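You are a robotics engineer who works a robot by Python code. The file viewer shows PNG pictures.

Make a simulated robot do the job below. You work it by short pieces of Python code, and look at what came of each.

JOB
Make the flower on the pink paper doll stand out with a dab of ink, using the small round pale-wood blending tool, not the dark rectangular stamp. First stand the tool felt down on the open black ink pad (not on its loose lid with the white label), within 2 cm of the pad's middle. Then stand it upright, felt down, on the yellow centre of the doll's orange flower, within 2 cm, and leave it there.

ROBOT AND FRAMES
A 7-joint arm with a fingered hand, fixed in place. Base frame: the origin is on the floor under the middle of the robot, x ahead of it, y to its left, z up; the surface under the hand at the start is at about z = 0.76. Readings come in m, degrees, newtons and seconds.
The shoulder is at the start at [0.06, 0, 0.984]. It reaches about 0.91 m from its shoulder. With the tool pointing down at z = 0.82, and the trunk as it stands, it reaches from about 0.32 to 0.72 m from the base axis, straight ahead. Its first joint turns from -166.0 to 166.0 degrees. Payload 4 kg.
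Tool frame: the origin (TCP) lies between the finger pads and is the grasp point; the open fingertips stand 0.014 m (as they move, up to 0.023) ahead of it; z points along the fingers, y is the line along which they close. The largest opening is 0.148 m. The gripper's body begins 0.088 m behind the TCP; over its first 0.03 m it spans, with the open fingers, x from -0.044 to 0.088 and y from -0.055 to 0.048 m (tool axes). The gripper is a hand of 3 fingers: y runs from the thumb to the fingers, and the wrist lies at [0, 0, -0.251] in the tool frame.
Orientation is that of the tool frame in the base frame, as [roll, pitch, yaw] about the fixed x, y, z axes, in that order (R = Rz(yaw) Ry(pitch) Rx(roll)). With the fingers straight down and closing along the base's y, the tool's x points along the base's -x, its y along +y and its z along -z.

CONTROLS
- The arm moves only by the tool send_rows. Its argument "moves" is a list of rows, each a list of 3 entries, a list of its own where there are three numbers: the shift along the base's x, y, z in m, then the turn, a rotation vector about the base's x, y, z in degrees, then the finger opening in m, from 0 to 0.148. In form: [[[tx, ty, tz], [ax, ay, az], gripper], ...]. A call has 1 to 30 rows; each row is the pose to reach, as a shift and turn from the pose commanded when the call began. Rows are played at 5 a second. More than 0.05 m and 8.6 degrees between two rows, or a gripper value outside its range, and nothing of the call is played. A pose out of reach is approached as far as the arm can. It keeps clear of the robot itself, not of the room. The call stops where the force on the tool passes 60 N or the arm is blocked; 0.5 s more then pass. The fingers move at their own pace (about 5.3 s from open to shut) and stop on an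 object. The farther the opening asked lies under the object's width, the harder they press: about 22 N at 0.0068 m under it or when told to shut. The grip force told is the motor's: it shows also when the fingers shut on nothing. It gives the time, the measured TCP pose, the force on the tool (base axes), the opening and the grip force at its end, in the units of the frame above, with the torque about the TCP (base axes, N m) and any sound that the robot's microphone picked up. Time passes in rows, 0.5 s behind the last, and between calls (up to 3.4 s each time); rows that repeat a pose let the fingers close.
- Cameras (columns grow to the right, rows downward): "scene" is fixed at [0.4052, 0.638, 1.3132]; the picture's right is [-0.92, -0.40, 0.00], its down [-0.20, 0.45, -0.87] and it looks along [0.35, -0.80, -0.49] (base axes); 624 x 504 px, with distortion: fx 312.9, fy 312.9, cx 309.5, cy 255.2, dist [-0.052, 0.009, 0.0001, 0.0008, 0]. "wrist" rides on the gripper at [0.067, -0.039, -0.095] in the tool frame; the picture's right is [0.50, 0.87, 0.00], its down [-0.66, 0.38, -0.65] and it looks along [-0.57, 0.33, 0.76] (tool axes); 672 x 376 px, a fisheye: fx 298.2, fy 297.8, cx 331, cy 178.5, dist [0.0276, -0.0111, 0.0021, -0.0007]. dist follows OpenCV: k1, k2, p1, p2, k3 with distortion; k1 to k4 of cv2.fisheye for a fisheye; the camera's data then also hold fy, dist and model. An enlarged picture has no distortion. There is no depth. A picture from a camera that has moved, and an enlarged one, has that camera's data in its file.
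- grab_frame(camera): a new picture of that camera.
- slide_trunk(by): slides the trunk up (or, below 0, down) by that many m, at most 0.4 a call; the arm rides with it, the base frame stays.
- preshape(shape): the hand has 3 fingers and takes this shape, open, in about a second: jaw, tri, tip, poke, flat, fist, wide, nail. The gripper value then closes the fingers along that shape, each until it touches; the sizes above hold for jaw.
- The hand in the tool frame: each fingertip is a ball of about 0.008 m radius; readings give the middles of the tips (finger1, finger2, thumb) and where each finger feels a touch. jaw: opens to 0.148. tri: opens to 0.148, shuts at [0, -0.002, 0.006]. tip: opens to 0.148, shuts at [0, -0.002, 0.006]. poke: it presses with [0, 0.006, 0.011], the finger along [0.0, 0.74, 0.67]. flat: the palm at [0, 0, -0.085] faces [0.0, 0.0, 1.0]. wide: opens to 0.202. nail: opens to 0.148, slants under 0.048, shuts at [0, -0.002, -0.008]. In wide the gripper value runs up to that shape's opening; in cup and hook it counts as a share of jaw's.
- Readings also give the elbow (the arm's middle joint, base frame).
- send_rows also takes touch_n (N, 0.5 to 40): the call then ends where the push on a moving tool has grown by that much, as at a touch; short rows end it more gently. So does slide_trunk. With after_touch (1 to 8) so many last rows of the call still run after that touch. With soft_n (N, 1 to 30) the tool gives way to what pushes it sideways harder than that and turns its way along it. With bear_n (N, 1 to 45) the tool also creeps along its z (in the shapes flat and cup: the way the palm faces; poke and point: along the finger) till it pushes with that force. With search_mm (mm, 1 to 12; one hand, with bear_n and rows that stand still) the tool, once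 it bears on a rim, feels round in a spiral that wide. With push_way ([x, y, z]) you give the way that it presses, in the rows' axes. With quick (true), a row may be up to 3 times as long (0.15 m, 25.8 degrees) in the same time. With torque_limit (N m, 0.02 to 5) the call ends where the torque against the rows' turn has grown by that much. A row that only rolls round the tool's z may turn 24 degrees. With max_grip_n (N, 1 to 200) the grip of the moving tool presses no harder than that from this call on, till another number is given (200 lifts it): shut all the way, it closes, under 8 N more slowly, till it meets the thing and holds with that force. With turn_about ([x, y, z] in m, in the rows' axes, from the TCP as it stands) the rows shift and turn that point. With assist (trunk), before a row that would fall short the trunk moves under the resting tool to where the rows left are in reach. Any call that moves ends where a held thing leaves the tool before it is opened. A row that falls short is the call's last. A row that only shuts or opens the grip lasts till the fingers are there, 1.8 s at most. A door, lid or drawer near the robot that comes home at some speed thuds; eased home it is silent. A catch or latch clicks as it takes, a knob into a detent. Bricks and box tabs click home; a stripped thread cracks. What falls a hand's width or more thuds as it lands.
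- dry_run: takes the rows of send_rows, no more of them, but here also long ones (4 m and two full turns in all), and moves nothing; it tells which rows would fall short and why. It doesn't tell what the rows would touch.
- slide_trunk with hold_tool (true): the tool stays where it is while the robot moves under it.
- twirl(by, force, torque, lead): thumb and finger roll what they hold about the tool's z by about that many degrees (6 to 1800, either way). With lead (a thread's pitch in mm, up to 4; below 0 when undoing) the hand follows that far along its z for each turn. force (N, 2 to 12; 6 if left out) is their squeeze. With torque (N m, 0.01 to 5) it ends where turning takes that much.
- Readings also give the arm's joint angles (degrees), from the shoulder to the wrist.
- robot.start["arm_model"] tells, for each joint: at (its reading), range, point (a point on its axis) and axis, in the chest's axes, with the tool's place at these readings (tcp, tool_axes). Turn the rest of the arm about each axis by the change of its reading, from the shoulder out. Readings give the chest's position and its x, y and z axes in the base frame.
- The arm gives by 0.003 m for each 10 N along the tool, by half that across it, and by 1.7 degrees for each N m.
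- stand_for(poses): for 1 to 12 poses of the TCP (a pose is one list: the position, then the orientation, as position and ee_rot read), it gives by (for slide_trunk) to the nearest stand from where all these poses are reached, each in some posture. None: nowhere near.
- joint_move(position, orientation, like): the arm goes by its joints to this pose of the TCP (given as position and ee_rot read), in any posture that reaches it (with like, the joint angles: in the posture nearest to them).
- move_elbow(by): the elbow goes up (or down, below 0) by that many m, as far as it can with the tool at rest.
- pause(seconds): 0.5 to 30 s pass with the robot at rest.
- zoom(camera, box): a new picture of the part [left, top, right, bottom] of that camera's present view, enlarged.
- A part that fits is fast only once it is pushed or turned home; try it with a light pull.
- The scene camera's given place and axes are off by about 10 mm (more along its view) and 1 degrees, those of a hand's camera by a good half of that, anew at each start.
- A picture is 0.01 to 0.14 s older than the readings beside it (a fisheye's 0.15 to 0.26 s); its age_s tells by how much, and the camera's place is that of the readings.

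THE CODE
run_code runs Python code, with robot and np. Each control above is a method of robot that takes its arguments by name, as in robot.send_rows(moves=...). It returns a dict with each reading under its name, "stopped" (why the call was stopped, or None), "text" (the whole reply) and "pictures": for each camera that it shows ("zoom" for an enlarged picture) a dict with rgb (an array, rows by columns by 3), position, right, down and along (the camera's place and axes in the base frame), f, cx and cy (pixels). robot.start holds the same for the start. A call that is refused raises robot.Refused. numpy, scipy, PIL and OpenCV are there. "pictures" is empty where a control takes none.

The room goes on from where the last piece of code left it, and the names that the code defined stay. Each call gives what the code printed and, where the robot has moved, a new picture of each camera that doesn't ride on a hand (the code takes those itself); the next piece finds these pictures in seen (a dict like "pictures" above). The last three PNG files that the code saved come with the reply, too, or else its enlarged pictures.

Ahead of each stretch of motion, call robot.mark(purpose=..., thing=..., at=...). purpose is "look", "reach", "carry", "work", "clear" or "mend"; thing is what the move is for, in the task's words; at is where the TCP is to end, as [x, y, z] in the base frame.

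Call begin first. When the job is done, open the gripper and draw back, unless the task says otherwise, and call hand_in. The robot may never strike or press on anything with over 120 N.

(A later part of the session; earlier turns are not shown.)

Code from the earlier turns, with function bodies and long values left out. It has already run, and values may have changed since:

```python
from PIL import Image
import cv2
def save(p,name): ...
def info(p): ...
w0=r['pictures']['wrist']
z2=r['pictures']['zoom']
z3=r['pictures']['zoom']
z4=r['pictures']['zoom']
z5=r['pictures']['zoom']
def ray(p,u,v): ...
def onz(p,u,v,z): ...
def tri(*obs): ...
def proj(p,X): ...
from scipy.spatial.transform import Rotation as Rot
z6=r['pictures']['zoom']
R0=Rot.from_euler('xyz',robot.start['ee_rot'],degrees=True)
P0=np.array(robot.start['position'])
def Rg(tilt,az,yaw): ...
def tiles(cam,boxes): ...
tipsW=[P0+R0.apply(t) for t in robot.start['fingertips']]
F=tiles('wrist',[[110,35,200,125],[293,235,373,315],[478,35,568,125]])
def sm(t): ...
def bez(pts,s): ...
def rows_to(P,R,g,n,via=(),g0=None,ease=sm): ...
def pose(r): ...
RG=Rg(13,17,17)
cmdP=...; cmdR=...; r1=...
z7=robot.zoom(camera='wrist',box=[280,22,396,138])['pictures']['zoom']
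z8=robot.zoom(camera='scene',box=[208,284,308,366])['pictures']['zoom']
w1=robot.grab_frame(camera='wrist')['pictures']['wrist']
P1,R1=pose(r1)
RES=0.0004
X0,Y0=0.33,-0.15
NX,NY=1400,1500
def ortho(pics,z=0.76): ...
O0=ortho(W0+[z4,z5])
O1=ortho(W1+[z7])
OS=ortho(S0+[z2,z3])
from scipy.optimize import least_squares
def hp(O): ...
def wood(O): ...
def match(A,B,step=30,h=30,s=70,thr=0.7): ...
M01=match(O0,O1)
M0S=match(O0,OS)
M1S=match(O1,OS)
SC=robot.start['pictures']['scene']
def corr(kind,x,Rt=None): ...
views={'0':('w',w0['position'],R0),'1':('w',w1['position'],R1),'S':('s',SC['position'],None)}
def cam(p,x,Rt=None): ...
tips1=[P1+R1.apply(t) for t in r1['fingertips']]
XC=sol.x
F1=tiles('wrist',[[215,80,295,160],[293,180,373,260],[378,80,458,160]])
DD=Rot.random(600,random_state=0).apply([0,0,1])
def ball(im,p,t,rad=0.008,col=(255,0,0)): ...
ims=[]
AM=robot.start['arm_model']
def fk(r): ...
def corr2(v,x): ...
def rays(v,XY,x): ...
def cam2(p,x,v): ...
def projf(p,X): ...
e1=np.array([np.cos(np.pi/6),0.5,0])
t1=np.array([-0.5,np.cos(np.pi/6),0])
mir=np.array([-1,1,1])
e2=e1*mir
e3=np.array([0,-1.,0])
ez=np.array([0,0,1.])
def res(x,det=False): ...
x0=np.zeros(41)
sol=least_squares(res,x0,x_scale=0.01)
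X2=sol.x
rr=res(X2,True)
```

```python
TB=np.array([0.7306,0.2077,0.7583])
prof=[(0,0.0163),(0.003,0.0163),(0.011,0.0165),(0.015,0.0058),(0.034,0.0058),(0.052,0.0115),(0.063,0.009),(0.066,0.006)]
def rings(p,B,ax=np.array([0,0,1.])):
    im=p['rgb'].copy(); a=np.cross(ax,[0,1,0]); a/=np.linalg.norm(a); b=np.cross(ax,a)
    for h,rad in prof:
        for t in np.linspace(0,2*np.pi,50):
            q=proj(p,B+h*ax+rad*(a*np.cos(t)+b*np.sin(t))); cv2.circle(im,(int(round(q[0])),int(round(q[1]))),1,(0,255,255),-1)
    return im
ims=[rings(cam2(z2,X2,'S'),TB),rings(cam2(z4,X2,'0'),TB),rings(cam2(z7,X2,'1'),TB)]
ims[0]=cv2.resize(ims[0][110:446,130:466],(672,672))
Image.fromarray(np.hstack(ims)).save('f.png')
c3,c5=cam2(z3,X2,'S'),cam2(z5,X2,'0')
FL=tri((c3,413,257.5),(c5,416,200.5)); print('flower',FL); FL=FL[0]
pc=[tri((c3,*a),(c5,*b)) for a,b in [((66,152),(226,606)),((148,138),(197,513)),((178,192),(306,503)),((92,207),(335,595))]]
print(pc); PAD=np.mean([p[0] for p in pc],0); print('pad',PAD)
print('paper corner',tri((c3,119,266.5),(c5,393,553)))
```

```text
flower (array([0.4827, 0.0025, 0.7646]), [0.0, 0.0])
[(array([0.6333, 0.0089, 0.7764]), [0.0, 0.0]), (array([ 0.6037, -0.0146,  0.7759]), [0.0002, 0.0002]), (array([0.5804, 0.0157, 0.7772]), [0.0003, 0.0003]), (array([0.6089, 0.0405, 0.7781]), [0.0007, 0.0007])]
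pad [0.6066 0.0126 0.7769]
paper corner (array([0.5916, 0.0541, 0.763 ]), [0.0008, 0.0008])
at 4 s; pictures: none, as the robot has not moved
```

View /workdir/runs/start0/f.png

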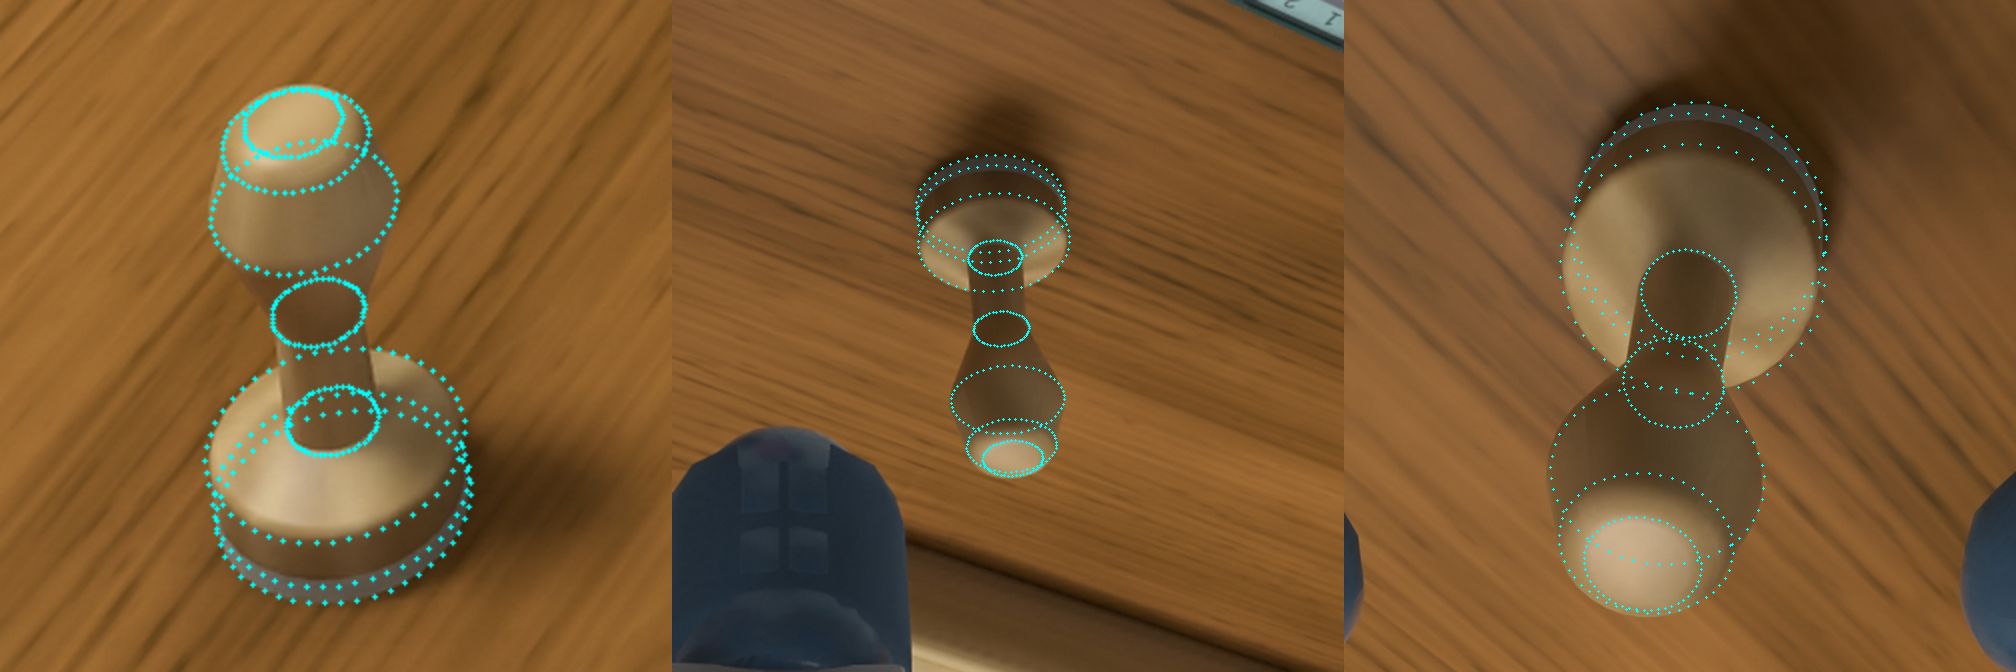

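```python
G=cmdP+np.array([0.009,0.0012,-0.0505])
rows=rows_to(G,RG,0.036,7,g0=0.055)
d=robot.dry_run(moves=rows); print(d['text'])
if 'every row is in reach' in d['text']:
    robot.mark(purpose='reach',thing='small round pale-wood blending tool',at=[float(x) for x in G])
    r2=robot.send_rows(moves=rows); print(r2['text']); cmdP=G.copy()
    P2,R2=pose(r2); print('cmd',cmdP,'fk',fk(r2)[0])
    z9=robot.zoom(camera='wrist',box=[255,65,415,225])['pictures']['zoom']; save(z9,'z9.png'); print(info(z9))
    z10=robot.zoom(camera='scene',box=[222,308,292,366])['pictures']['zoom']; save(z10,'z10.png')
```

```text
every row is in reach
fingertips at the last pose, as now bent (base frame): [[0.697, 0.217, 0.803], [0.755, 0.234, 0.817], [0.742, 0.175, 0.81]]
clock: 5.9
position: [0.7307, 0.2086, 0.815]
ee_rot: [179.9, 12.8, -163.2]
ft_force: [1.0, -0.1, -0.6]
wrist_torque: [-0.02, -0.02, 0.0]
finger_gap: 0.036
grip_force: 0.0
shape: jaw
fingertips: [[0.0206, 0.0119, 0.0063], [-0.0205, 0.0128, 0.006], [0.0001, -0.0262, 0.0064]]
joint angles: [-14.9, 65.9, 7.8, 35.8, -7.8, 65.8, -87.0]
elbow: [0.3688, 0.0874, 1.0857]
joints allow a turn about the tool's z of: [270.0, -90.0]
trunk travel left (down, up): [-0.419, 0.171]
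chest position: [0.0003, 0.0, 0.9839]
chest axes: [[1.0, 0.0, -0.0001], [0.0, 1.0, -0.0001], [0.0001, 0.0001, 1.0]]
cmd [0.7291 0.2083 0.816 ] fk [0.7302 0.2082 0.8155]
{'position': array([0.6601, 0.1453, 0.8926]), 'right': array([-0.7157,  0.69  , -0.1085]), 'down': array([0.365 , 0.5019, 0.7842]), 'along': array([ 0.5955,  0.5216, -0.611 ]), 'f': 1167.8, 'cx': 318.1, 'cy': 480.9, 'age_s': 0.206}
at 6 s; pictures: scene, z9.png, z10.png
```

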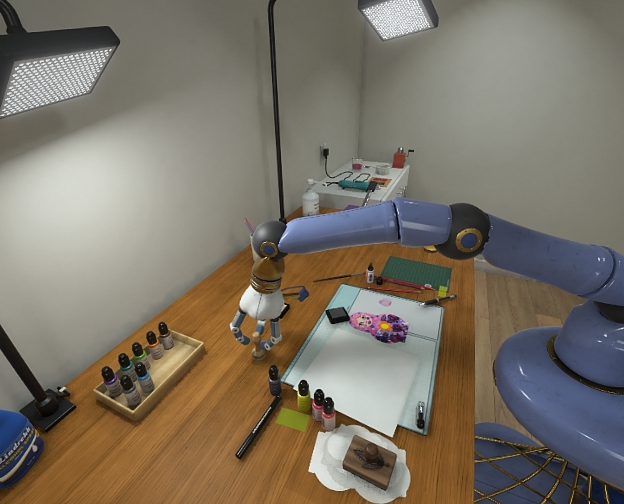

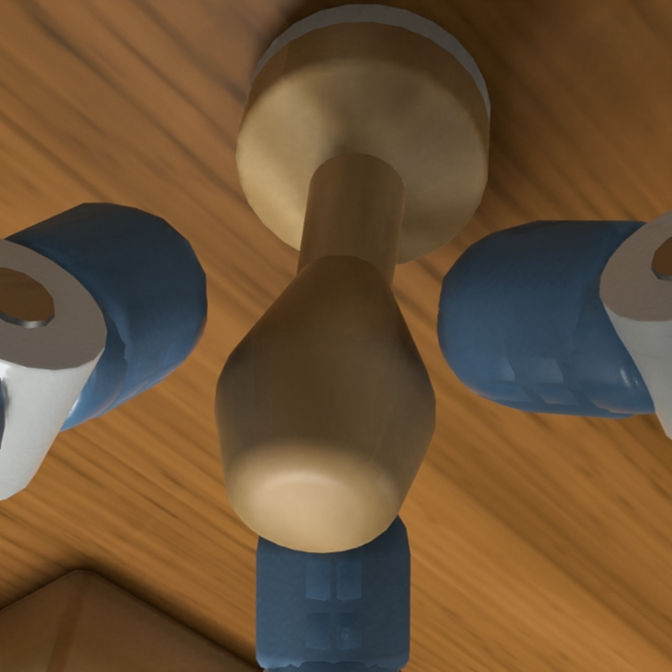

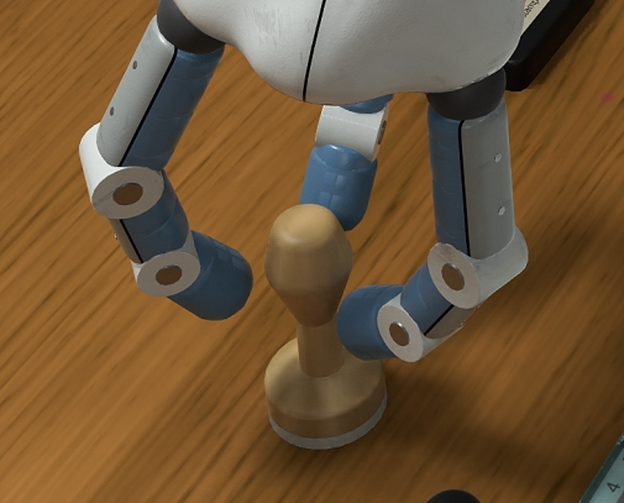

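```python
def camw(p,Rt):
    q=dict(p); dR=Rot.from_rotvec(Rt.apply(X2[3:6])+X2[22:25]); q['position']=p['position']+Rt.apply(X2[0:3])+X2[19:22]
    for k in ('right','down','along'): q[k]=dR.apply(p[k])
    return q
c9=camw(z9,R2); c10=cam2(z10,X2,'S')
print('equator',tri((c9,325.5,408),(c10,309,258)))
for P in (P2,fk(r2)[0]): print('grip centre',P+R2.apply([0,0,0.006]),proj(c9,P+R2.apply([0,0,0.006])),proj(c10,P+R2.apply([0,0,0.006])))
ims=[]
for c in (c9,c10):
    im=rings(c,TB)
    for e in (e1,e2,e3): ball(im,c,fk(r2)[0]+R2.apply(e*0.025+ez*0.006))
    ims.append(cv2.resize(im,(int(im.shape[1]*672/im.shape[0]),672)))
Image.fromarray(np.hstack(ims)).save('g.png')
```

```text
equator (array([0.7308, 0.2075, 0.8115]), [0.0002, 0.0002])
grip centre [0.732  0.209  0.8091] [330.4705 402.9998] [302.4593 266.7632]
grip centre [0.7315 0.2086 0.8097] [330.2902 402.7477] [304.6556 264.6592]
at 6 s; pictures: g.png
```

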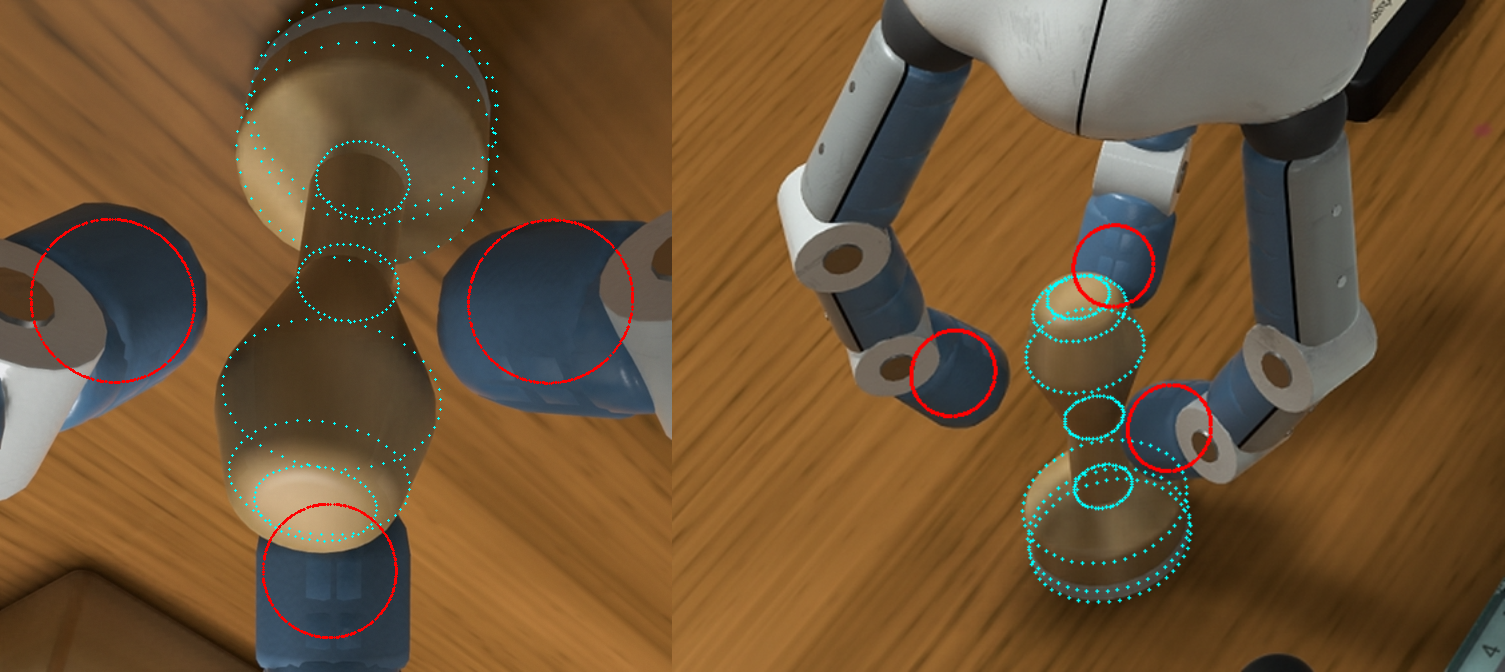

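```python
dv=[-0.0004,-0.0006,0.0003]
robot.mark(purpose='reach',thing='small round pale-wood blending tool',at=[float(x) for x in cmdP+dv])
r3=robot.send_rows(moves=[[dv,[0,0,0],0.0],[dv,[0,0,0],0.0]],max_grip_n=7.5); print(r3['text']); cmdP=cmdP+dv
z11=robot.zoom(camera='wrist',box=[255,65,415,225])['pictures']['zoom']; save(z11,'z11.png')
z12=robot.zoom(camera='scene',box=[222,308,292,366])['pictures']['zoom']; save(z12,'z12.png')
```

```text
clock: 7.4
position: [0.7297, 0.2078, 0.8156]
ee_rot: [179.9, 12.8, -163.2]
ft_force: [0.0, 0.1, -0.3]
wrist_torque: [0.03, 0.0, -0.02]
finger_gap: 0.0199
grip_force: 7.8
shape: jaw
fingertips: [[0.0131, 0.0076, 0.0053], [-0.0136, 0.0078, 0.0065], [-0.0003, -0.017, 0.0048]]
touch: [[0.009, 0.0049, 0.0052], [-0.0098, 0.0045, 0.0045], [0.0003, -0.0126, 0.0044]]
joint angles: [-14.8, 65.5, 7.8, 36.4, -7.8, 65.5, -87.1]
elbow: [0.3694, 0.0853, 1.0883]
joints allow a turn about the tool's z of: [270.0, -90.0]
trunk travel left (down, up): [-0.419, 0.171]
chest position: [0.0004, 0.0, 0.9839]
chest axes: [[1.0, 0.0, -0.0002], [0.0, 1.0, -0.0001], [0.0002, 0.0001, 1.0]]
at 7 s; pictures: scene, z11.png, z12.png
```

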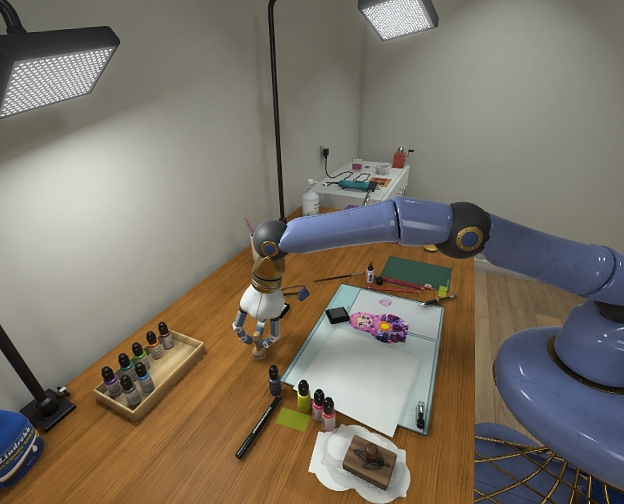

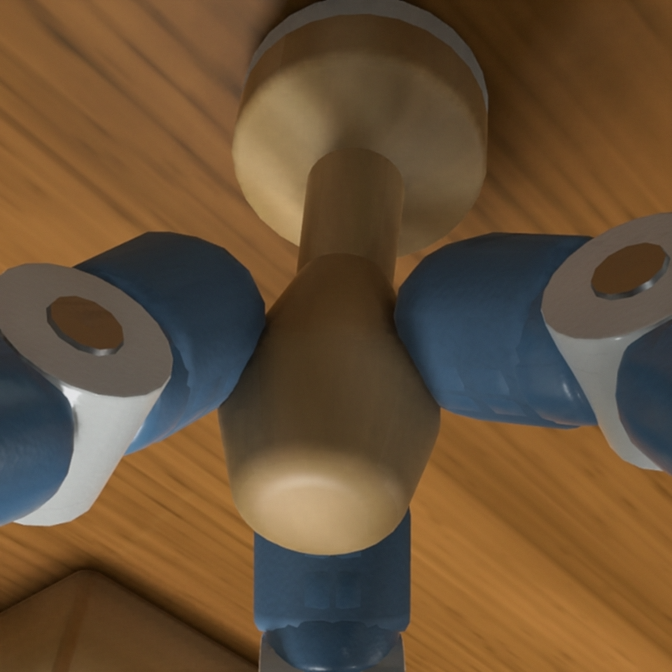

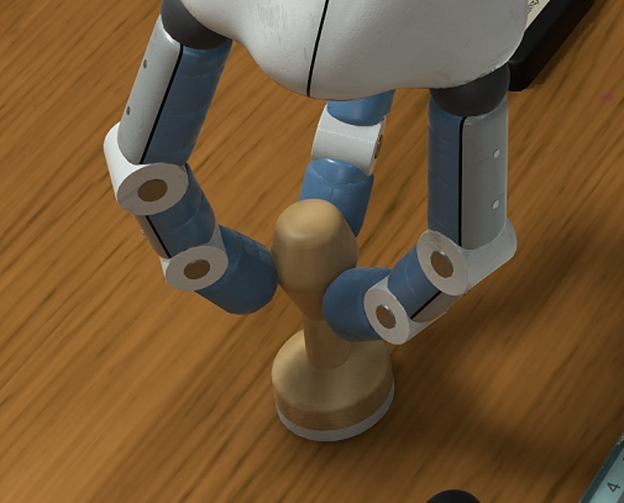

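```python
H=np.array([PAD[0]-0.001,PAD[1],0.849])
rows=rows_to(H,RG,0.0,16,via=[cmdP+[-0.008,-0.003,0.07],H+[0,0,0.035]])
d=robot.dry_run(moves=rows); print(d['text'])
if 'every row is in reach' in d['text']:
    robot.mark(purpose='carry',thing='blending tool onto the open black ink pad',at=[float(H[0]),float(H[1]),0.834])
    r4=robot.send_rows(moves=rows); print(r4['text']); cmdP=H.copy()
    P4,R4=pose(r4); print('cmd',cmdP,'fk',fk(r4)[0])
    z13=robot.zoom(camera='wrist',box=[235,15,435,215])['pictures']['zoom']; save(z13,'z13.png'); print(info(z13))
    z14=robot.zoom(camera='scene',box=[297,268,377,332])['pictures']['zoom']; save(z14,'z14.png')
```

```text
every row is in reach
fingertips at the last pose, as now bent (base frame): [[0.592, 0.016, 0.841], [0.618, 0.024, 0.847], [0.613, -0.004, 0.844]]
clock: 11.2
position: [0.6072, 0.0123, 0.8489]
ee_rot: [179.9, 12.8, -163.2]
ft_force: [0.2, -0.1, -0.2]
wrist_torque: [0.05, -0.03, -0.03]
finger_gap: 0.0199
grip_force: 7.4
shape: jaw
fingertips: [[0.0131, 0.0076, 0.0053], [-0.0136, 0.0078, 0.0065], [-0.0003, -0.017, 0.0048]]
touch: [[0.0088, 0.0057, 0.004], [-0.0103, 0.0053, 0.0044], [0.0003, -0.0116, 0.0042]]
joint angles: [8.9, 32.2, 11.5, 93.6, -3.4, 42.5, -104.2]
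elbow: [0.2672, -0.0234, 1.2487]
joints allow a turn about the tool's z of: [320.0, -110.0]
trunk travel left (down, up): [-0.419, 0.171]
chest position: [0.0003, 0.0, 0.9839]
chest axes: [[1.0, 0.0, -0.0001], [0.0, 1.0, -0.0001], [0.0001, 0.0001, 1.0]]
cmd [0.6056 0.0126 0.849 ] fk [0.6063 0.0125 0.8493]
{'position': array([ 0.537 , -0.0488,  0.9271]), 'right': array([-0.7149,  0.6909, -0.1076]), 'down': array([0.3658, 0.5007, 0.7845]), 'along': array([ 0.5959,  0.5214, -0.6107]), 'f': 870.9, 'cx': 321.3, 'cy': 556.3, 'age_s': 0.21}
at 11 s; pictures: scene, z13.png, z14.png
```

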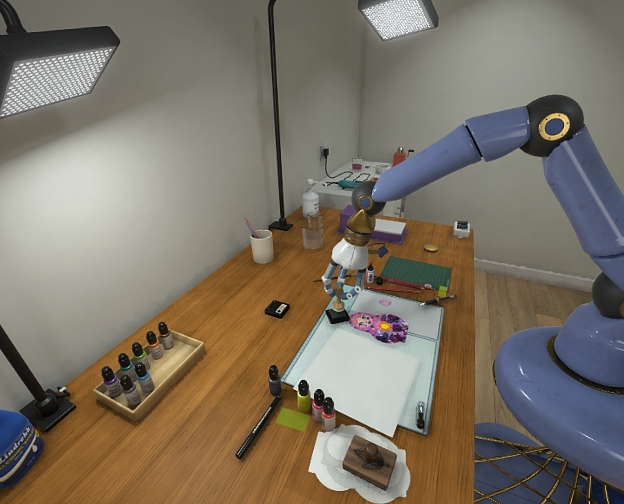

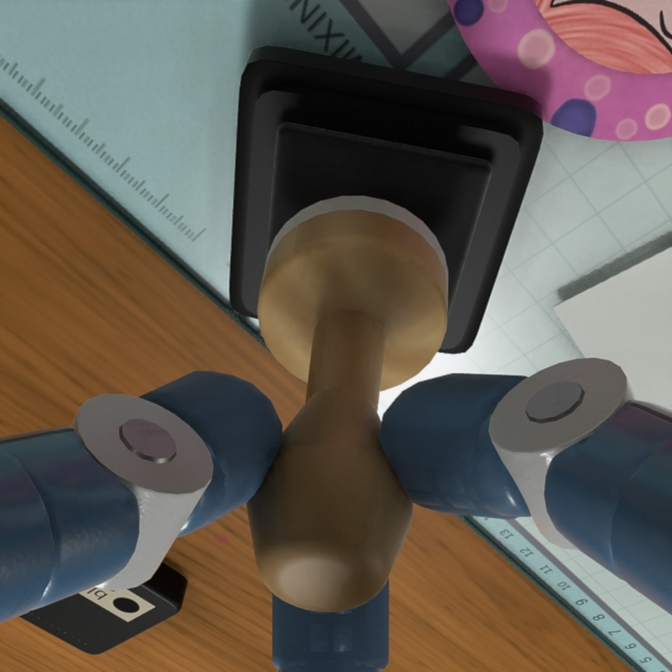

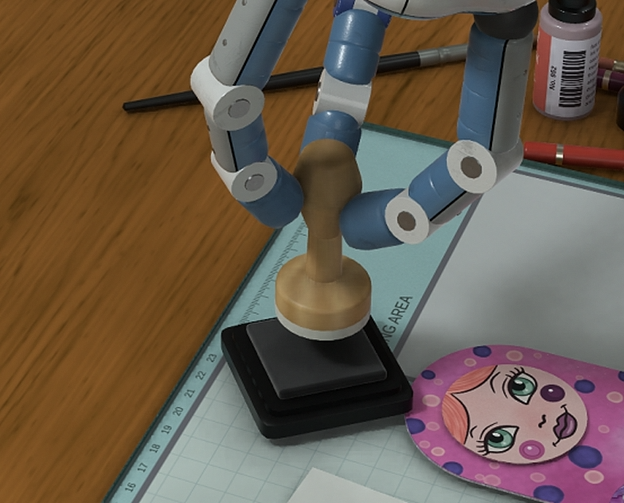

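```python
c13=camw(z13,R4); c14=cam2(z14,X2,'S')
for nm,a,b in (('top',(313,579),(328,154)),('equator',(329.5,505),(328,182)),('neck',(349,339),(325,273)),('base',(357,283),(323,314))): print(nm,tri((c13,*a),(c14,*b)))
print('pad corners',tri((c13,277,124),(c5,197,513),(c3,148,138)),tri((c13,491,163),(c5,306,503),(c3,178,192)))
print('paper',tri((c13,555,305),(c3,119,266.5),(c5,393,553)))
B4=tri((c13,357,283),(c14,323,314))[0]
ims=[]
for c in (c13,c14):
    im=rings(c,B4)
    for t in np.linspace(0,6.28,60):
        q=proj(c,np.array([B4[0]+0.016*np.cos(t),B4[1]+0.016*np.sin(t),PAD[2]])); cv2.circle(im,(int(q[0]),int(q[1])),1,(255,0,0),-1)
    ims.append(cv2.resize(im,(int(im.shape[1]*672/im.shape[0]),672)))
Image.fromarray(np.hstack(ims)).save('g.png')
```

```text
top (array([0.6061, 0.0129, 0.8593]), [0.0017, 0.0017])
equator (array([0.6054, 0.0127, 0.8476]), [0.001, 0.001])
neck (array([0.6058, 0.0125, 0.8105]), [0.0015, 0.0015])
base (array([0.6061, 0.013 , 0.7936]), [0.0018, 0.0018])
pad corners (array([ 0.604 , -0.0133,  0.7774]), [0.0023, 0.0018, 0.0006]) (array([0.5808, 0.0163, 0.7779]), [0.0016, 0.0009, 0.0009])
paper (array([0.592 , 0.0552, 0.7647]), [0.0024, 0.0002, 0.0023])
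at 11 s; pictures: g.png
```

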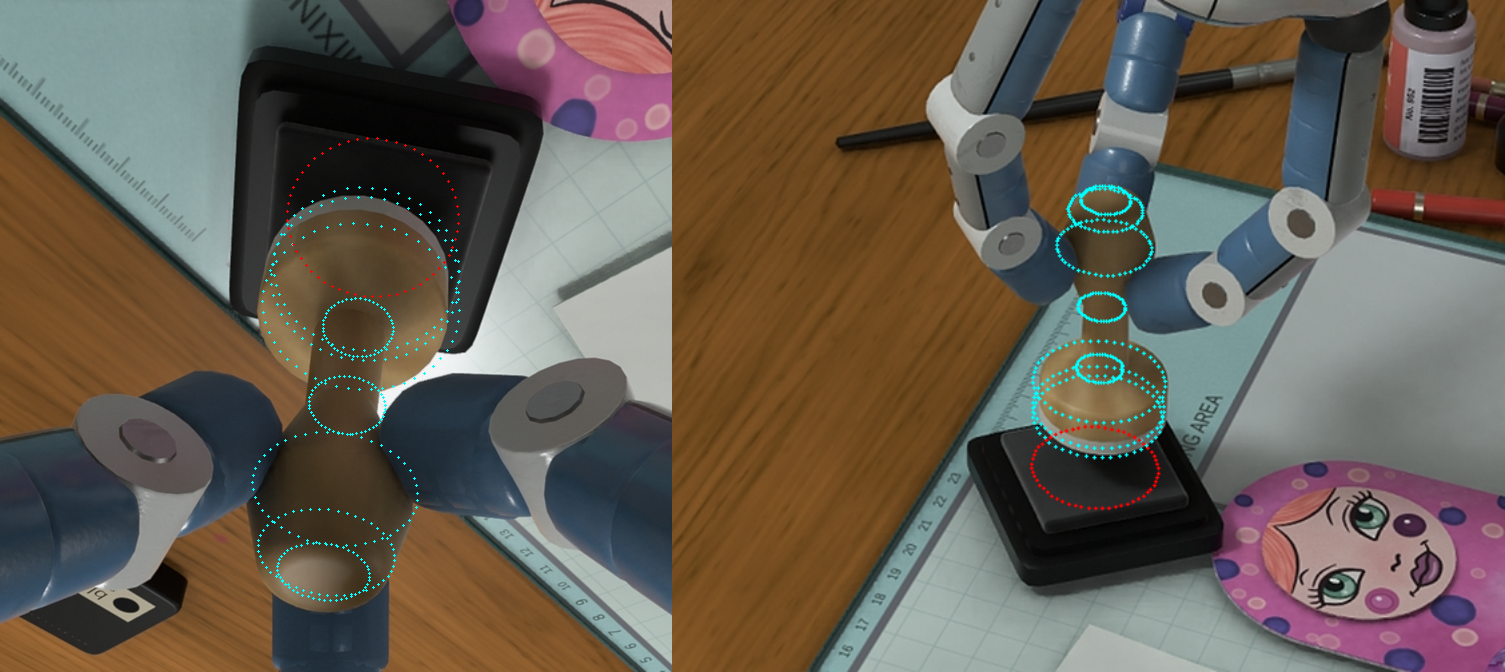

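```python
robot.mark(purpose='carry',thing='blending tool onto the open black ink pad',at=[float(cmdP[0]),float(cmdP[1]),0.833])
dz=[0.004,0.008,0.011,0.013,0.0145,0.0157,0.0168,0.0178,0.0188,0.0198,0.0208]
r5=robot.send_rows(moves=[[[0,0,-d],[0,0,0],0.0] for d in dz],touch_n=2.0); print(r5['text'])
print('fk',fk(r5)[0])
z15=robot.zoom(camera='wrist',box=[235,15,435,215])['pictures']['zoom']; save(z15,'z15.png'); print(info(z15))
z16=robot.zoom(camera='scene',box=[297,268,377,332])['pictures']['zoom']; save(z16,'z16.png')
```

```text
clock: 13.4
position: [0.6082, 0.012, 0.8335]
ee_rot: [179.9, 12.8, -163.2]
ft_force: [-0.2, 0.1, 0.6]
wrist_torque: [-0.01, -0.03, -0.03]
finger_gap: 0.0194
grip_force: 7.6
shape: jaw
fingertips: [[0.0104, 0.0068, 0.0041], [-0.0112, 0.0066, 0.0046], [-0.0004, -0.0146, 0.0037]]
touch: [[0.0076, 0.0031, 0.0023], [-0.0063, 0.0034, 0.0021], [-0.0004, -0.009, 0.0018]]
joint angles: [8.9, 33.7, 11.4, 94.2, -3.7, 40.4, -104.2]
elbow: [0.2734, -0.0271, 1.2445]
joints allow a turn about the tool's z of: [320.0, -110.0]
trunk travel left (down, up): [-0.419, 0.171]
chest position: [0.0003, 0.0, 0.9839]
chest axes: [[1.0, 0.0, -0.0001], [0.0, 1.0, -0.0001], [0.0001, 0.0001, 1.0]]
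stopped in row 8: the force on the tool changed by as much as was asked; the commanded pose now lies on the row's line, as far along as the tool got
fk [0.6074 0.012  0.8335]
{'position': array([ 0.5373, -0.0509,  0.91  ]), 'right': array([-0.7175,  0.6881, -0.1082]), 'down': array([0.3635, 0.5024, 0.7845]), 'along': array([ 0.5942,  0.5236, -0.6106]), 'f': 870.9, 'cx': 321.3, 'cy': 556.3, 'age_s': 0.205}
at 13 s; pictures: scene, z15.png, z16.png
```

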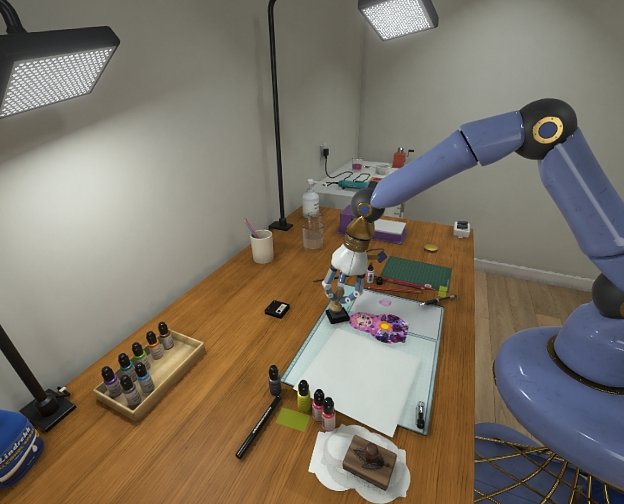

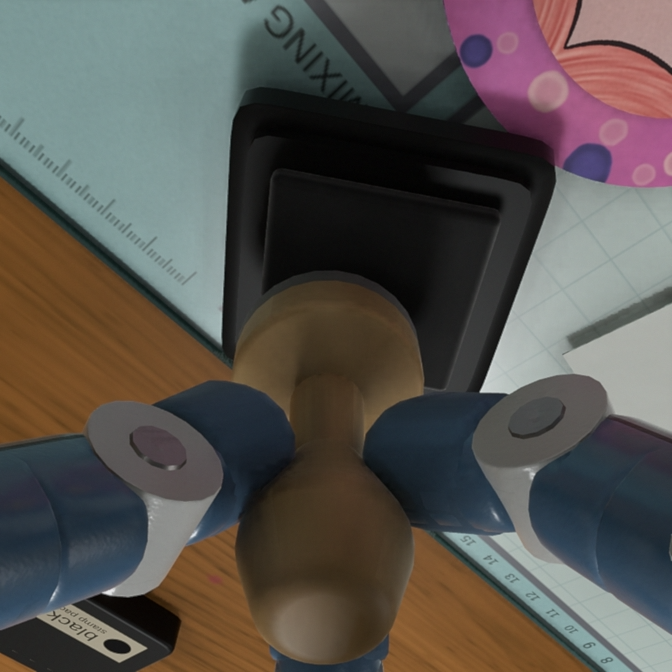

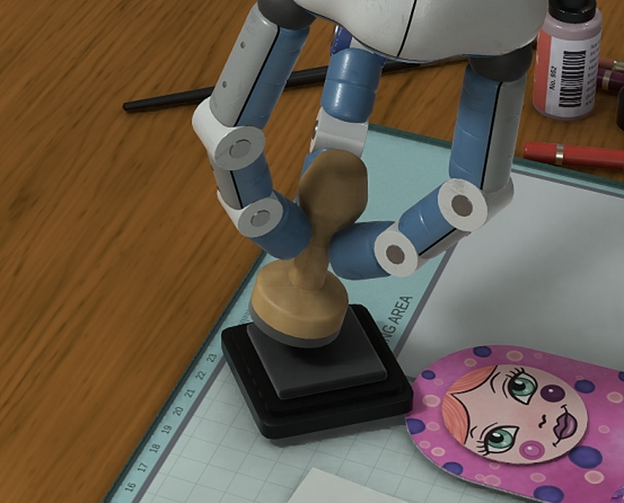

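```python
z17=robot.zoom(camera='wrist',box=[265,85,405,225])['pictures']['zoom']; save(z17,'z17.png'); print(info(z17))
z18=robot.zoom(camera='scene',box=[310,281,366,326])['pictures']['zoom']; save(z18,'z18.png'); print(info(z18))
```

```text
{'position': array([ 0.5373, -0.0509,  0.91  ]), 'right': array([-0.7175,  0.6881, -0.1082]), 'down': array([0.3635, 0.5024, 0.7845]), 'along': array([ 0.5942,  0.5236, -0.6106]), 'f': 1363.7, 'cx': 316.0, 'cy': 451.6, 'age_s': 0.205}
{'position': array([0.4052, 0.638 , 1.3132]), 'right': array([-0.9172, -0.3983,  0.    ]), 'down': array([-0.197 ,  0.4537, -0.8691]), 'along': array([ 0.3462, -0.7972, -0.4947]), 'f': 3477.9, 'cx': -5.9, 'cy': -286.9, 'age_s': 0.094}
at 13 s; pictures: z17.png, z18.png
```

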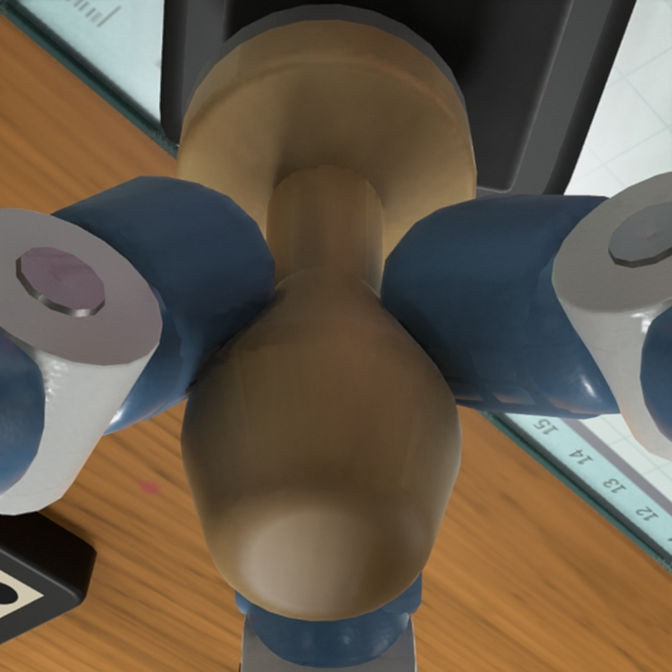

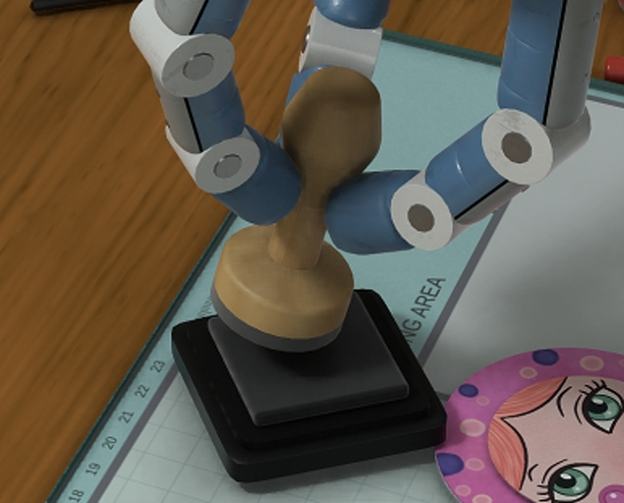

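```python
P5,R5=pose(r5)
def sil(p,pts,B,ax,hs,rs,hr):
    h=np.linspace(*hr,120); rad=np.interp(h,hs,rs); C=B+h[:,None]*ax; out=[]
    for u,v in pts:
        o,d=ray(p,u,v); t=((C-o)@ax)/(d@ax)
        out.append((np.linalg.norm(o+t[:,None]*d-C,axis=1)-rad).min())
    return np.array(out)
HB,HK=(0,0.015),(0.02,0.066)
hs=np.array([0,0.004,0.0125,0.0135,0.015,0.034,0.05,0.053,0.063,0.066]); rs=np.array([0.016,0.016,0.016,0.0145,0.0058,0.0058,0.0112,0.0113,0.0087,0.006])
def fitpose(obs,B0,name):
    def f(x):
        ax=np.array([x[3],x[4],1]); ax/=np.linalg.norm(ax); out=[]
        for k,(p,b,kn) in enumerate(obs):
            B=x[:3]+(x[5:8] if k==0 else 0)
            out+=[sil(p,b,B,ax,hs,rs,HB)/0.0003,sil(p,kn,B,ax,hs,rs,HK)/0.0003]
        return np.concatenate(out+[x[5:8]/0.002])
    s=least_squares(f,np.r_[B0,0,0,0,0,0],x_scale=0.01); x=s.x; ax=np.array([x[3],x[4],1]); ax/=np.linalg.norm(ax)
    print(name,'foot',x[:3],'axis',ax,'tilt',np.degrees(np.arccos(ax[2])).round(1),'wrist off',x[5:8],'rms',np.sqrt(np.mean(s.fun**2)).round(2))
    return x[:3],ax
fitpose([(cam2(z7,X2,'1'),[(355,104),(300,114),(255,150),(232,200),(219,265),(235,325),(410,118),(455,160),(478,220),(470,305),(430,362)],[(286,335),(386,335),(240,400),(203,475),(215,550),(250,598),(305,617),(355,600),(392,555),(418,485),(402,415)]),
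 (cam2(z2,X2,'S'),[(236,345),(240,380),(262,404),(295,411),(335,400),(362,368),(361,325),(345,297),(250,308)],[(282,152),(255,162),(242,180),(235,212),(248,245),(305,160),(318,180),(328,208),(321,242),(270,295),(315,295)])],TB,'standing')
B5,ax5=fitpose([(camw(z17,R5),[(330,4),(280,12),(240,36),(205,76),(183,130),(178,170),(385,13),(430,42),(458,90),(470,135),(477,185)],[(268,230),(384,230),(182,430),(187,480),(205,550),(235,590),(280,614),(320,620),(370,612),(410,585),(437,525),(458,465),(461,430)]),
 (cam2(z18,X2,'S'),[(211,292),(215,270),(222,243),(240,230),(220,320),(245,340),(290,352),(320,347),(342,330),(353,295),(352,270)],[(335,67),(305,80),(290,105),(282,135),(360,73),(377,92),(381,120),(380,145),(362,172),(272,240),(322,250)])],B4,'now')
print('hand -z',-R5.apply([0,0,1]),'foot in tool frame',R5.inv().apply(B5-fk(r5)[0]))
ims=[]
for c in (camw(z17,R5),cam2(z18,X2,'S')):
    im=rings(c,B5,ax5); ims.append(cv2.resize(im,(int(im.shape[1]*672/im.shape[0]),672)))
Image.fromarray(np.hstack(ims)).save('g.png')
print(robot.dry_run(moves=[[[0,0,0],[0,0,0],0.0]])['text'])
```

```text
standing foot [0.7293 0.209  0.7599] axis [ 0.0048 -0.0018  1.    ] tilt 0.3 wrist off [ 0.0009 -0.0016 -0.0007] rms 1.21
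now foot [0.6139 0.0156 0.7904] axis [-0.2024 -0.0812  0.9759] tilt 12.6 wrist off [ 0.0017 -0.0016 -0.0005] rms 0.88
hand -z [-0.2116 -0.0657  0.9751] foot in tool frame [0.0025 0.0015 0.0437]
every row is in reach
fingertips at the last pose, as now bent (base frame): [[0.595, 0.016, 0.827], [0.616, 0.021, 0.832], [0.612, -0.002, 0.829]]
at 13 s; pictures: scene, g.png
```

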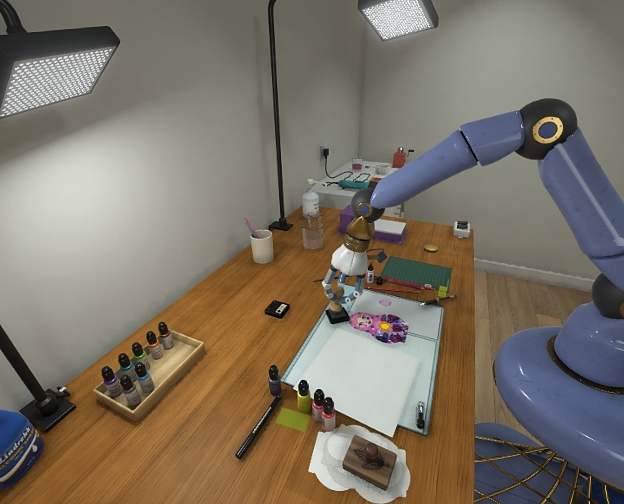

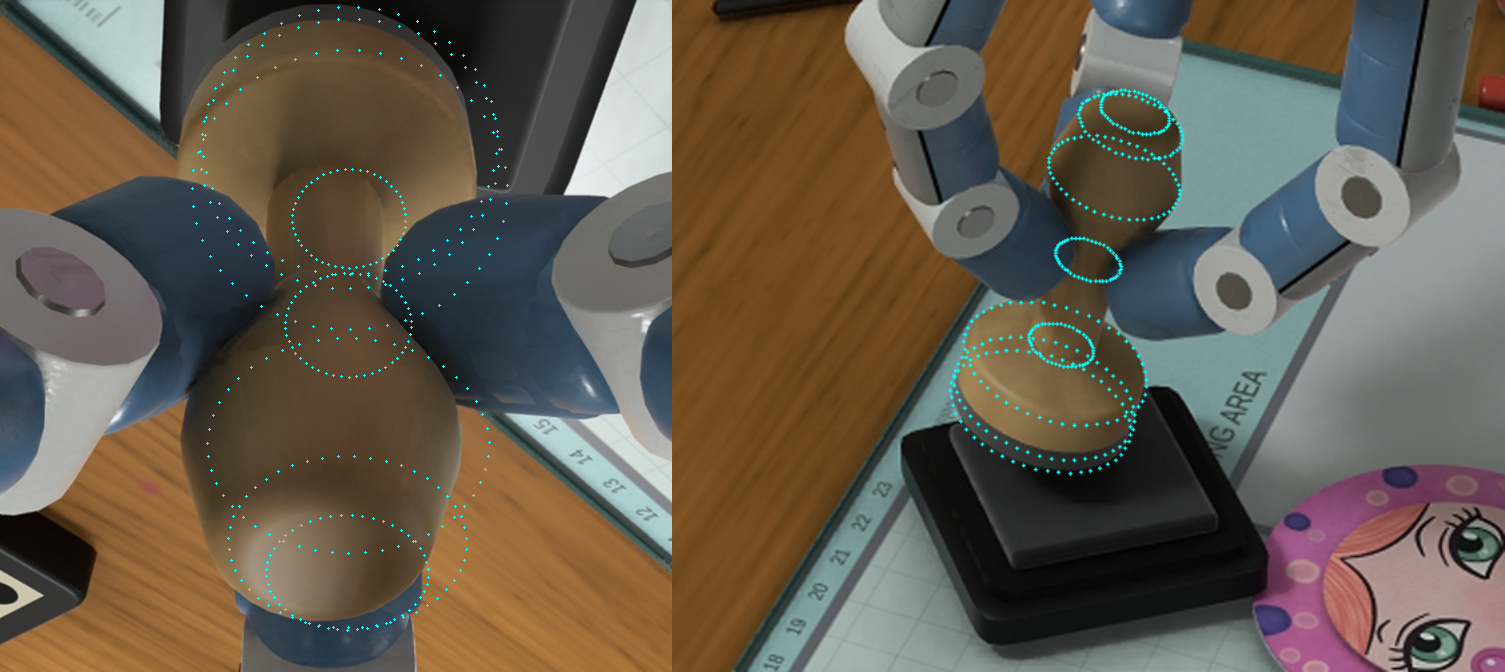

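```python
cmdP=np.array([H[0],H[1],0.8333])
axm=ax5-R5.apply([0,0,1]); axm/=np.linalg.norm(axm)
k=np.cross(axm,[0,0,1]); rv=k/np.linalg.norm(k)*np.degrees(np.arcsin(np.linalg.norm(k))); print(rv)
RV=Rot.from_rotvec(rv,degrees=True)*cmdR
dxy=np.array([0.0005,0.0003])
rows=rows_to(cmdP+[*dxy,-0.008],RV,0.0,6)
for d in (0.0095,0.0107,0.0117,0.0127,0.0137,0.0147,0.0157,0.0167): rows.append([[float(dxy[0]),float(dxy[1]),-d],[float(x) for x in rv],0.0])
d=robot.dry_run(moves=rows); print(d['text'])
if 'every row is in reach' in d['text']:
    robot.mark(purpose='mend',thing='blending tool, to stand upright on the open black ink pad',at=[0.606,0.013,0.8205])
    r6=robot.send_rows(moves=rows,touch_n=2.0); print(r6['text']); print('fk',fk(r6)[0])
    z19=robot.zoom(camera='wrist',box=[235,25,435,225])['pictures']['zoom']; save(z19,'z19.png')
    z20=robot.zoom(camera='scene',box=[310,283,366,328])['pictures']['zoom']; save(z20,'z20.png')
```

```text
[-4.242  11.9583  0.    ]
every row is in reach
fingertips at the last pose, as now bent (base frame): [[0.594, 0.016, 0.812], [0.616, 0.022, 0.813], [0.611, -0.002, 0.813]]
clock: 16.7
position: [0.6079, 0.013, 0.8168]
ee_rot: [-179.5, 0.5, -162.9]
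ft_force: [-0.1, -0.8, 0.0]
wrist_torque: [-0.02, 0.0, -0.07]
finger_gap: 0.0186
grip_force: 7.7
shape: jaw
fingertips: [[0.0108, 0.0043, 0.0036], [-0.0095, 0.005, 0.0044], [-0.0004, -0.0121, 0.0026]]
touch: [[0.0053, 0.0015, 0.0026], [-0.0049, 0.0016, 0.0018], [0.0004, -0.0068, 0.001]]
joint angles: [4.0, 42.2, 8.8, 80.5, -7.4, 57.2, -100.7]
elbow: [0.3105, -0.0141, 1.2112]
joints allow a turn about the tool's z of: [310.0, -100.0]
trunk travel left (down, up): [-0.419, 0.171]
chest position: [0.0003, 0.0, 0.9839]
chest axes: [[1.0, 0.0, -0.0001], [0.0, 1.0, -0.0001], [0.0001, 0.0001, 1.0]]
fk [0.6076 0.0142 0.817 ]
at 17 s; pictures: scene, z19.png, z20.png
```

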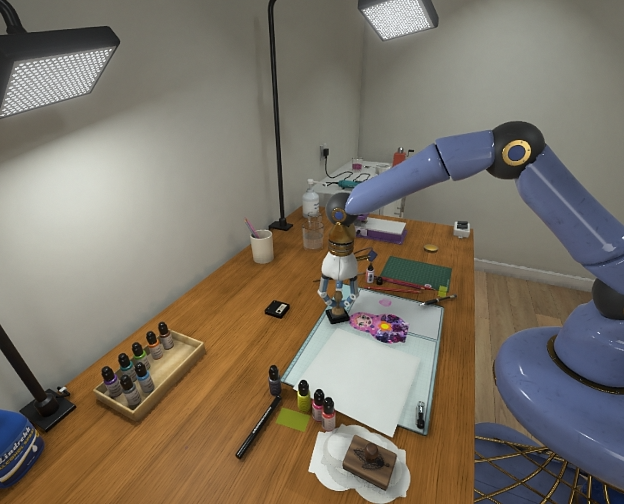

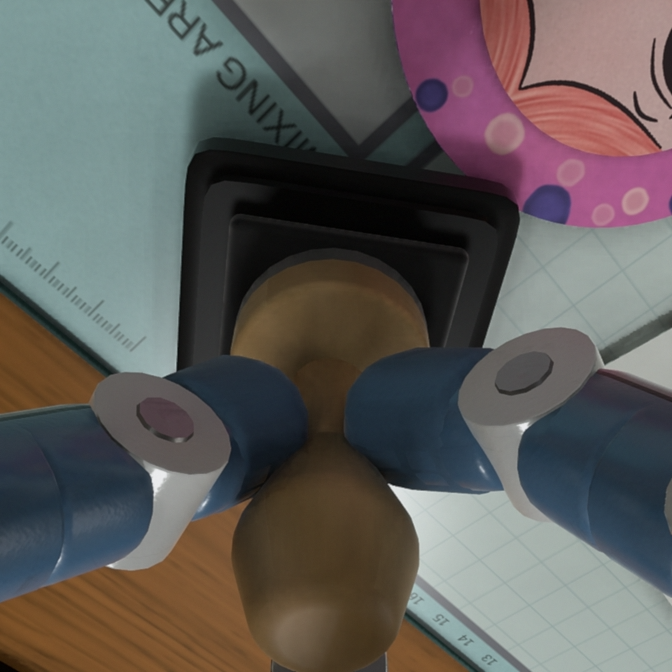

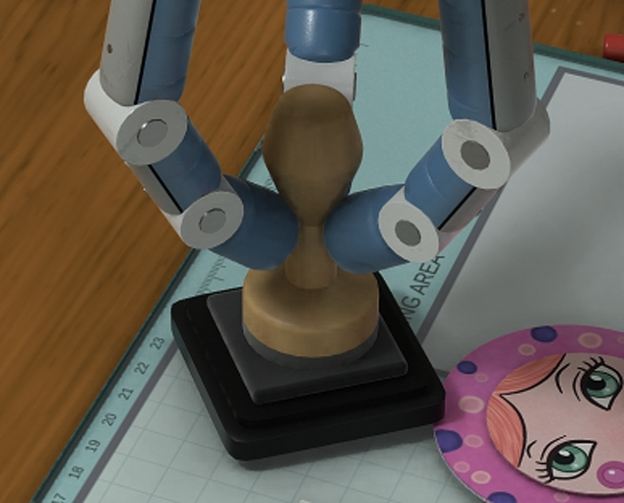

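```python
cmdP=cmdP+[*dxy,-0.0167]; cmdR=RV
P6,R6=pose(r6)
B6,ax6=fitpose([(camw(z19,R6),[(332,248),(295,256),(263,277),(241,308),(232,345),(370,255),(403,278),(422,312),(429,345)],[(232,548),(237,590),(248,630),(275,660),(365,660),(393,630),(410,590),(419,550),(250,500),(398,497)]),
 (cam2(z20,X2,'S'),[(242,300),(243,335),(255,355),(280,367),(310,371),(345,364),(370,347),(378,325),(378,295)],[(314,84),(288,92),(275,110),(264,150),(272,180),(340,92),(353,112),(363,152),(353,182)])],PAD,'now')
print('pad',PAD,'foot in tool frame',R6.inv().apply(B6-fk(r6)[0]))
c=cam2(z20,X2,'S'); print('pad corners',[onz(c,*q,PAD[2]) for q in ((207,294),(256,392),(407,366))])
im=rings(c,np.array([B6[0],B6[1],PAD[2]])); Image.fromarray(im).resize((1248,1006)).save('g.png')
```

```text
now foot [0.6057 0.0142 0.7792] axis [ 0.0093 -0.0025  1.    ] tilt 0.6 wrist off [ 0.0005 -0.0014 -0.0003] rms 0.72
pad [0.6066 0.0126 0.7769] foot in tool frame [0.0021 0.0008 0.0377]
pad corners [array([0.6332, 0.0096, 0.7769]), array([0.6099, 0.0383, 0.7769]), array([0.5807, 0.0157, 0.7769])]
at 17 s; pictures: g.png
```

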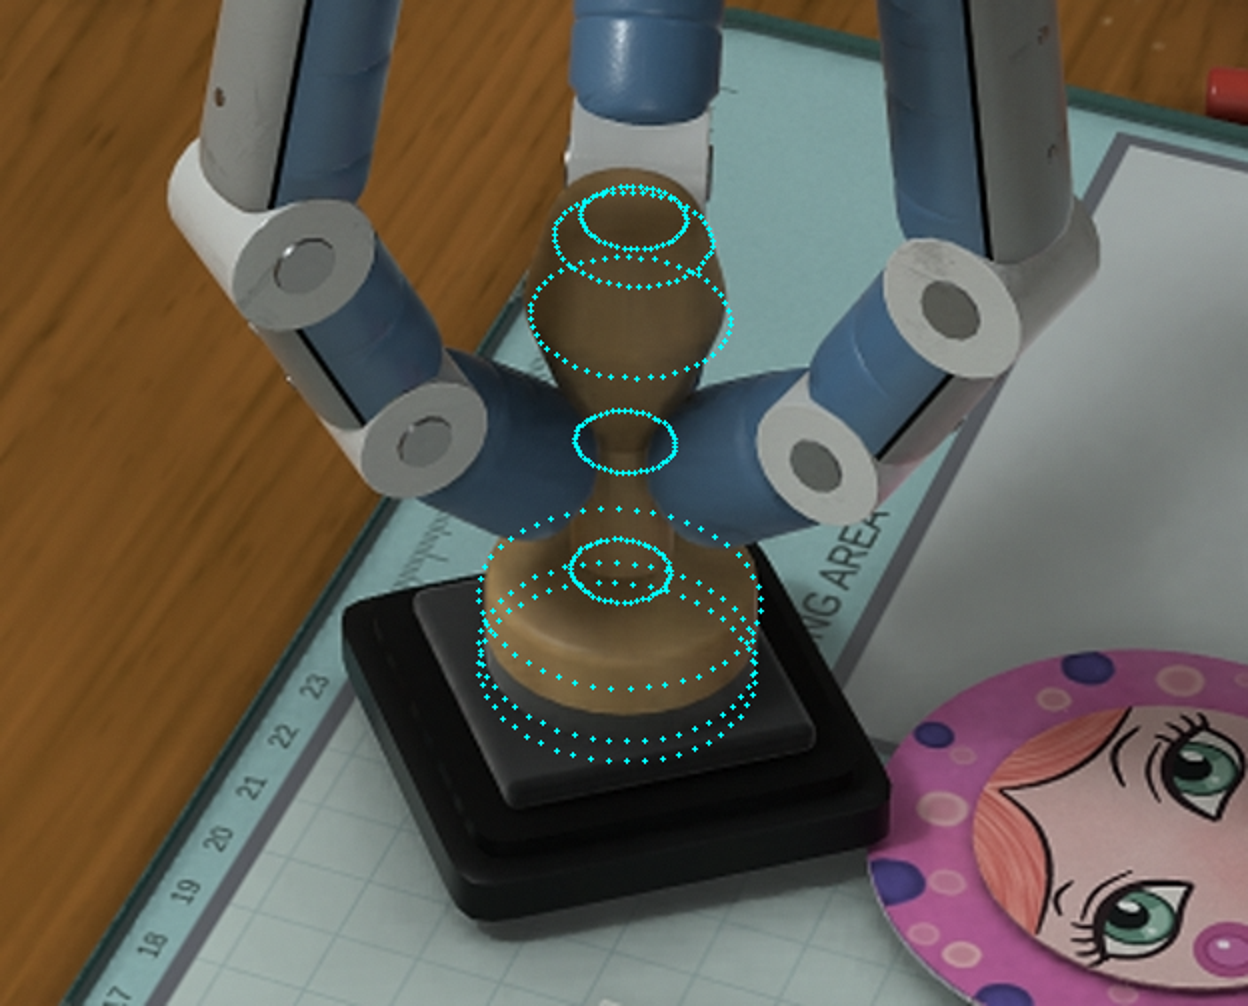

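```python
robot.mark(purpose='carry',thing='blending tool onto the open black ink pad',at=[float(cmdP[0]),float(cmdP[1]),0.814])
r7=robot.send_rows(moves=[[[0,0,-d],[0,0,0],0.0] for d in (0.001,0.0018,0.0026,0.0033,0.004)],touch_n=2.0); print(r7['text']); print('fk',fk(r7)[0])
z21=robot.zoom(camera='wrist',box=[235,25,435,225])['pictures']['zoom']; save(z21,'z21.png')
z22=robot.zoom(camera='scene',box=[310,283,366,328])['pictures']['zoom']; save(z22,'z22.png')
```

```text
clock: 18.2
position: [0.6064, 0.0123, 0.8155]
ee_rot: [-179.5, 0.5, -162.9]
ft_force: [-0.6, -0.7, -0.1]
wrist_torque: [0.0, 0.02, 0.03]
finger_gap: 0.0173
grip_force: 7.3
shape: jaw
fingertips: [[0.0099, 0.0053, 0.0049], [-0.0095, 0.005, 0.0044], [0.0004, -0.0119, 0.0034]]
touch: [[0.0042, 0.0021, 0.0021], [-0.0054, 0.0018, 0.0035], [-0.0001, -0.0061, 0.0037]]
joint angles: [4.2, 42.2, 8.8, 80.7, -7.4, 57.0, -100.7]
elbow: [0.3128, -0.0146, 1.2091]
joints allow a turn about the tool's z of: [310.0, -100.0]
trunk travel left (down, up): [-0.419, 0.171]
chest position: [0.0003, 0.0, 0.9839]
chest axes: [[1.0, 0.0, -0.0001], [0.0, 1.0, -0.0001], [0.0001, 0.0001, 1.0]]
stopped in row 5: the force on the tool changed by as much as was asked; the commanded pose now lies on the row's line, as far along as the tool got
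fk [0.6071 0.0125 0.816 ]
at 18 s; pictures: scene, z21.png, z22.png
```

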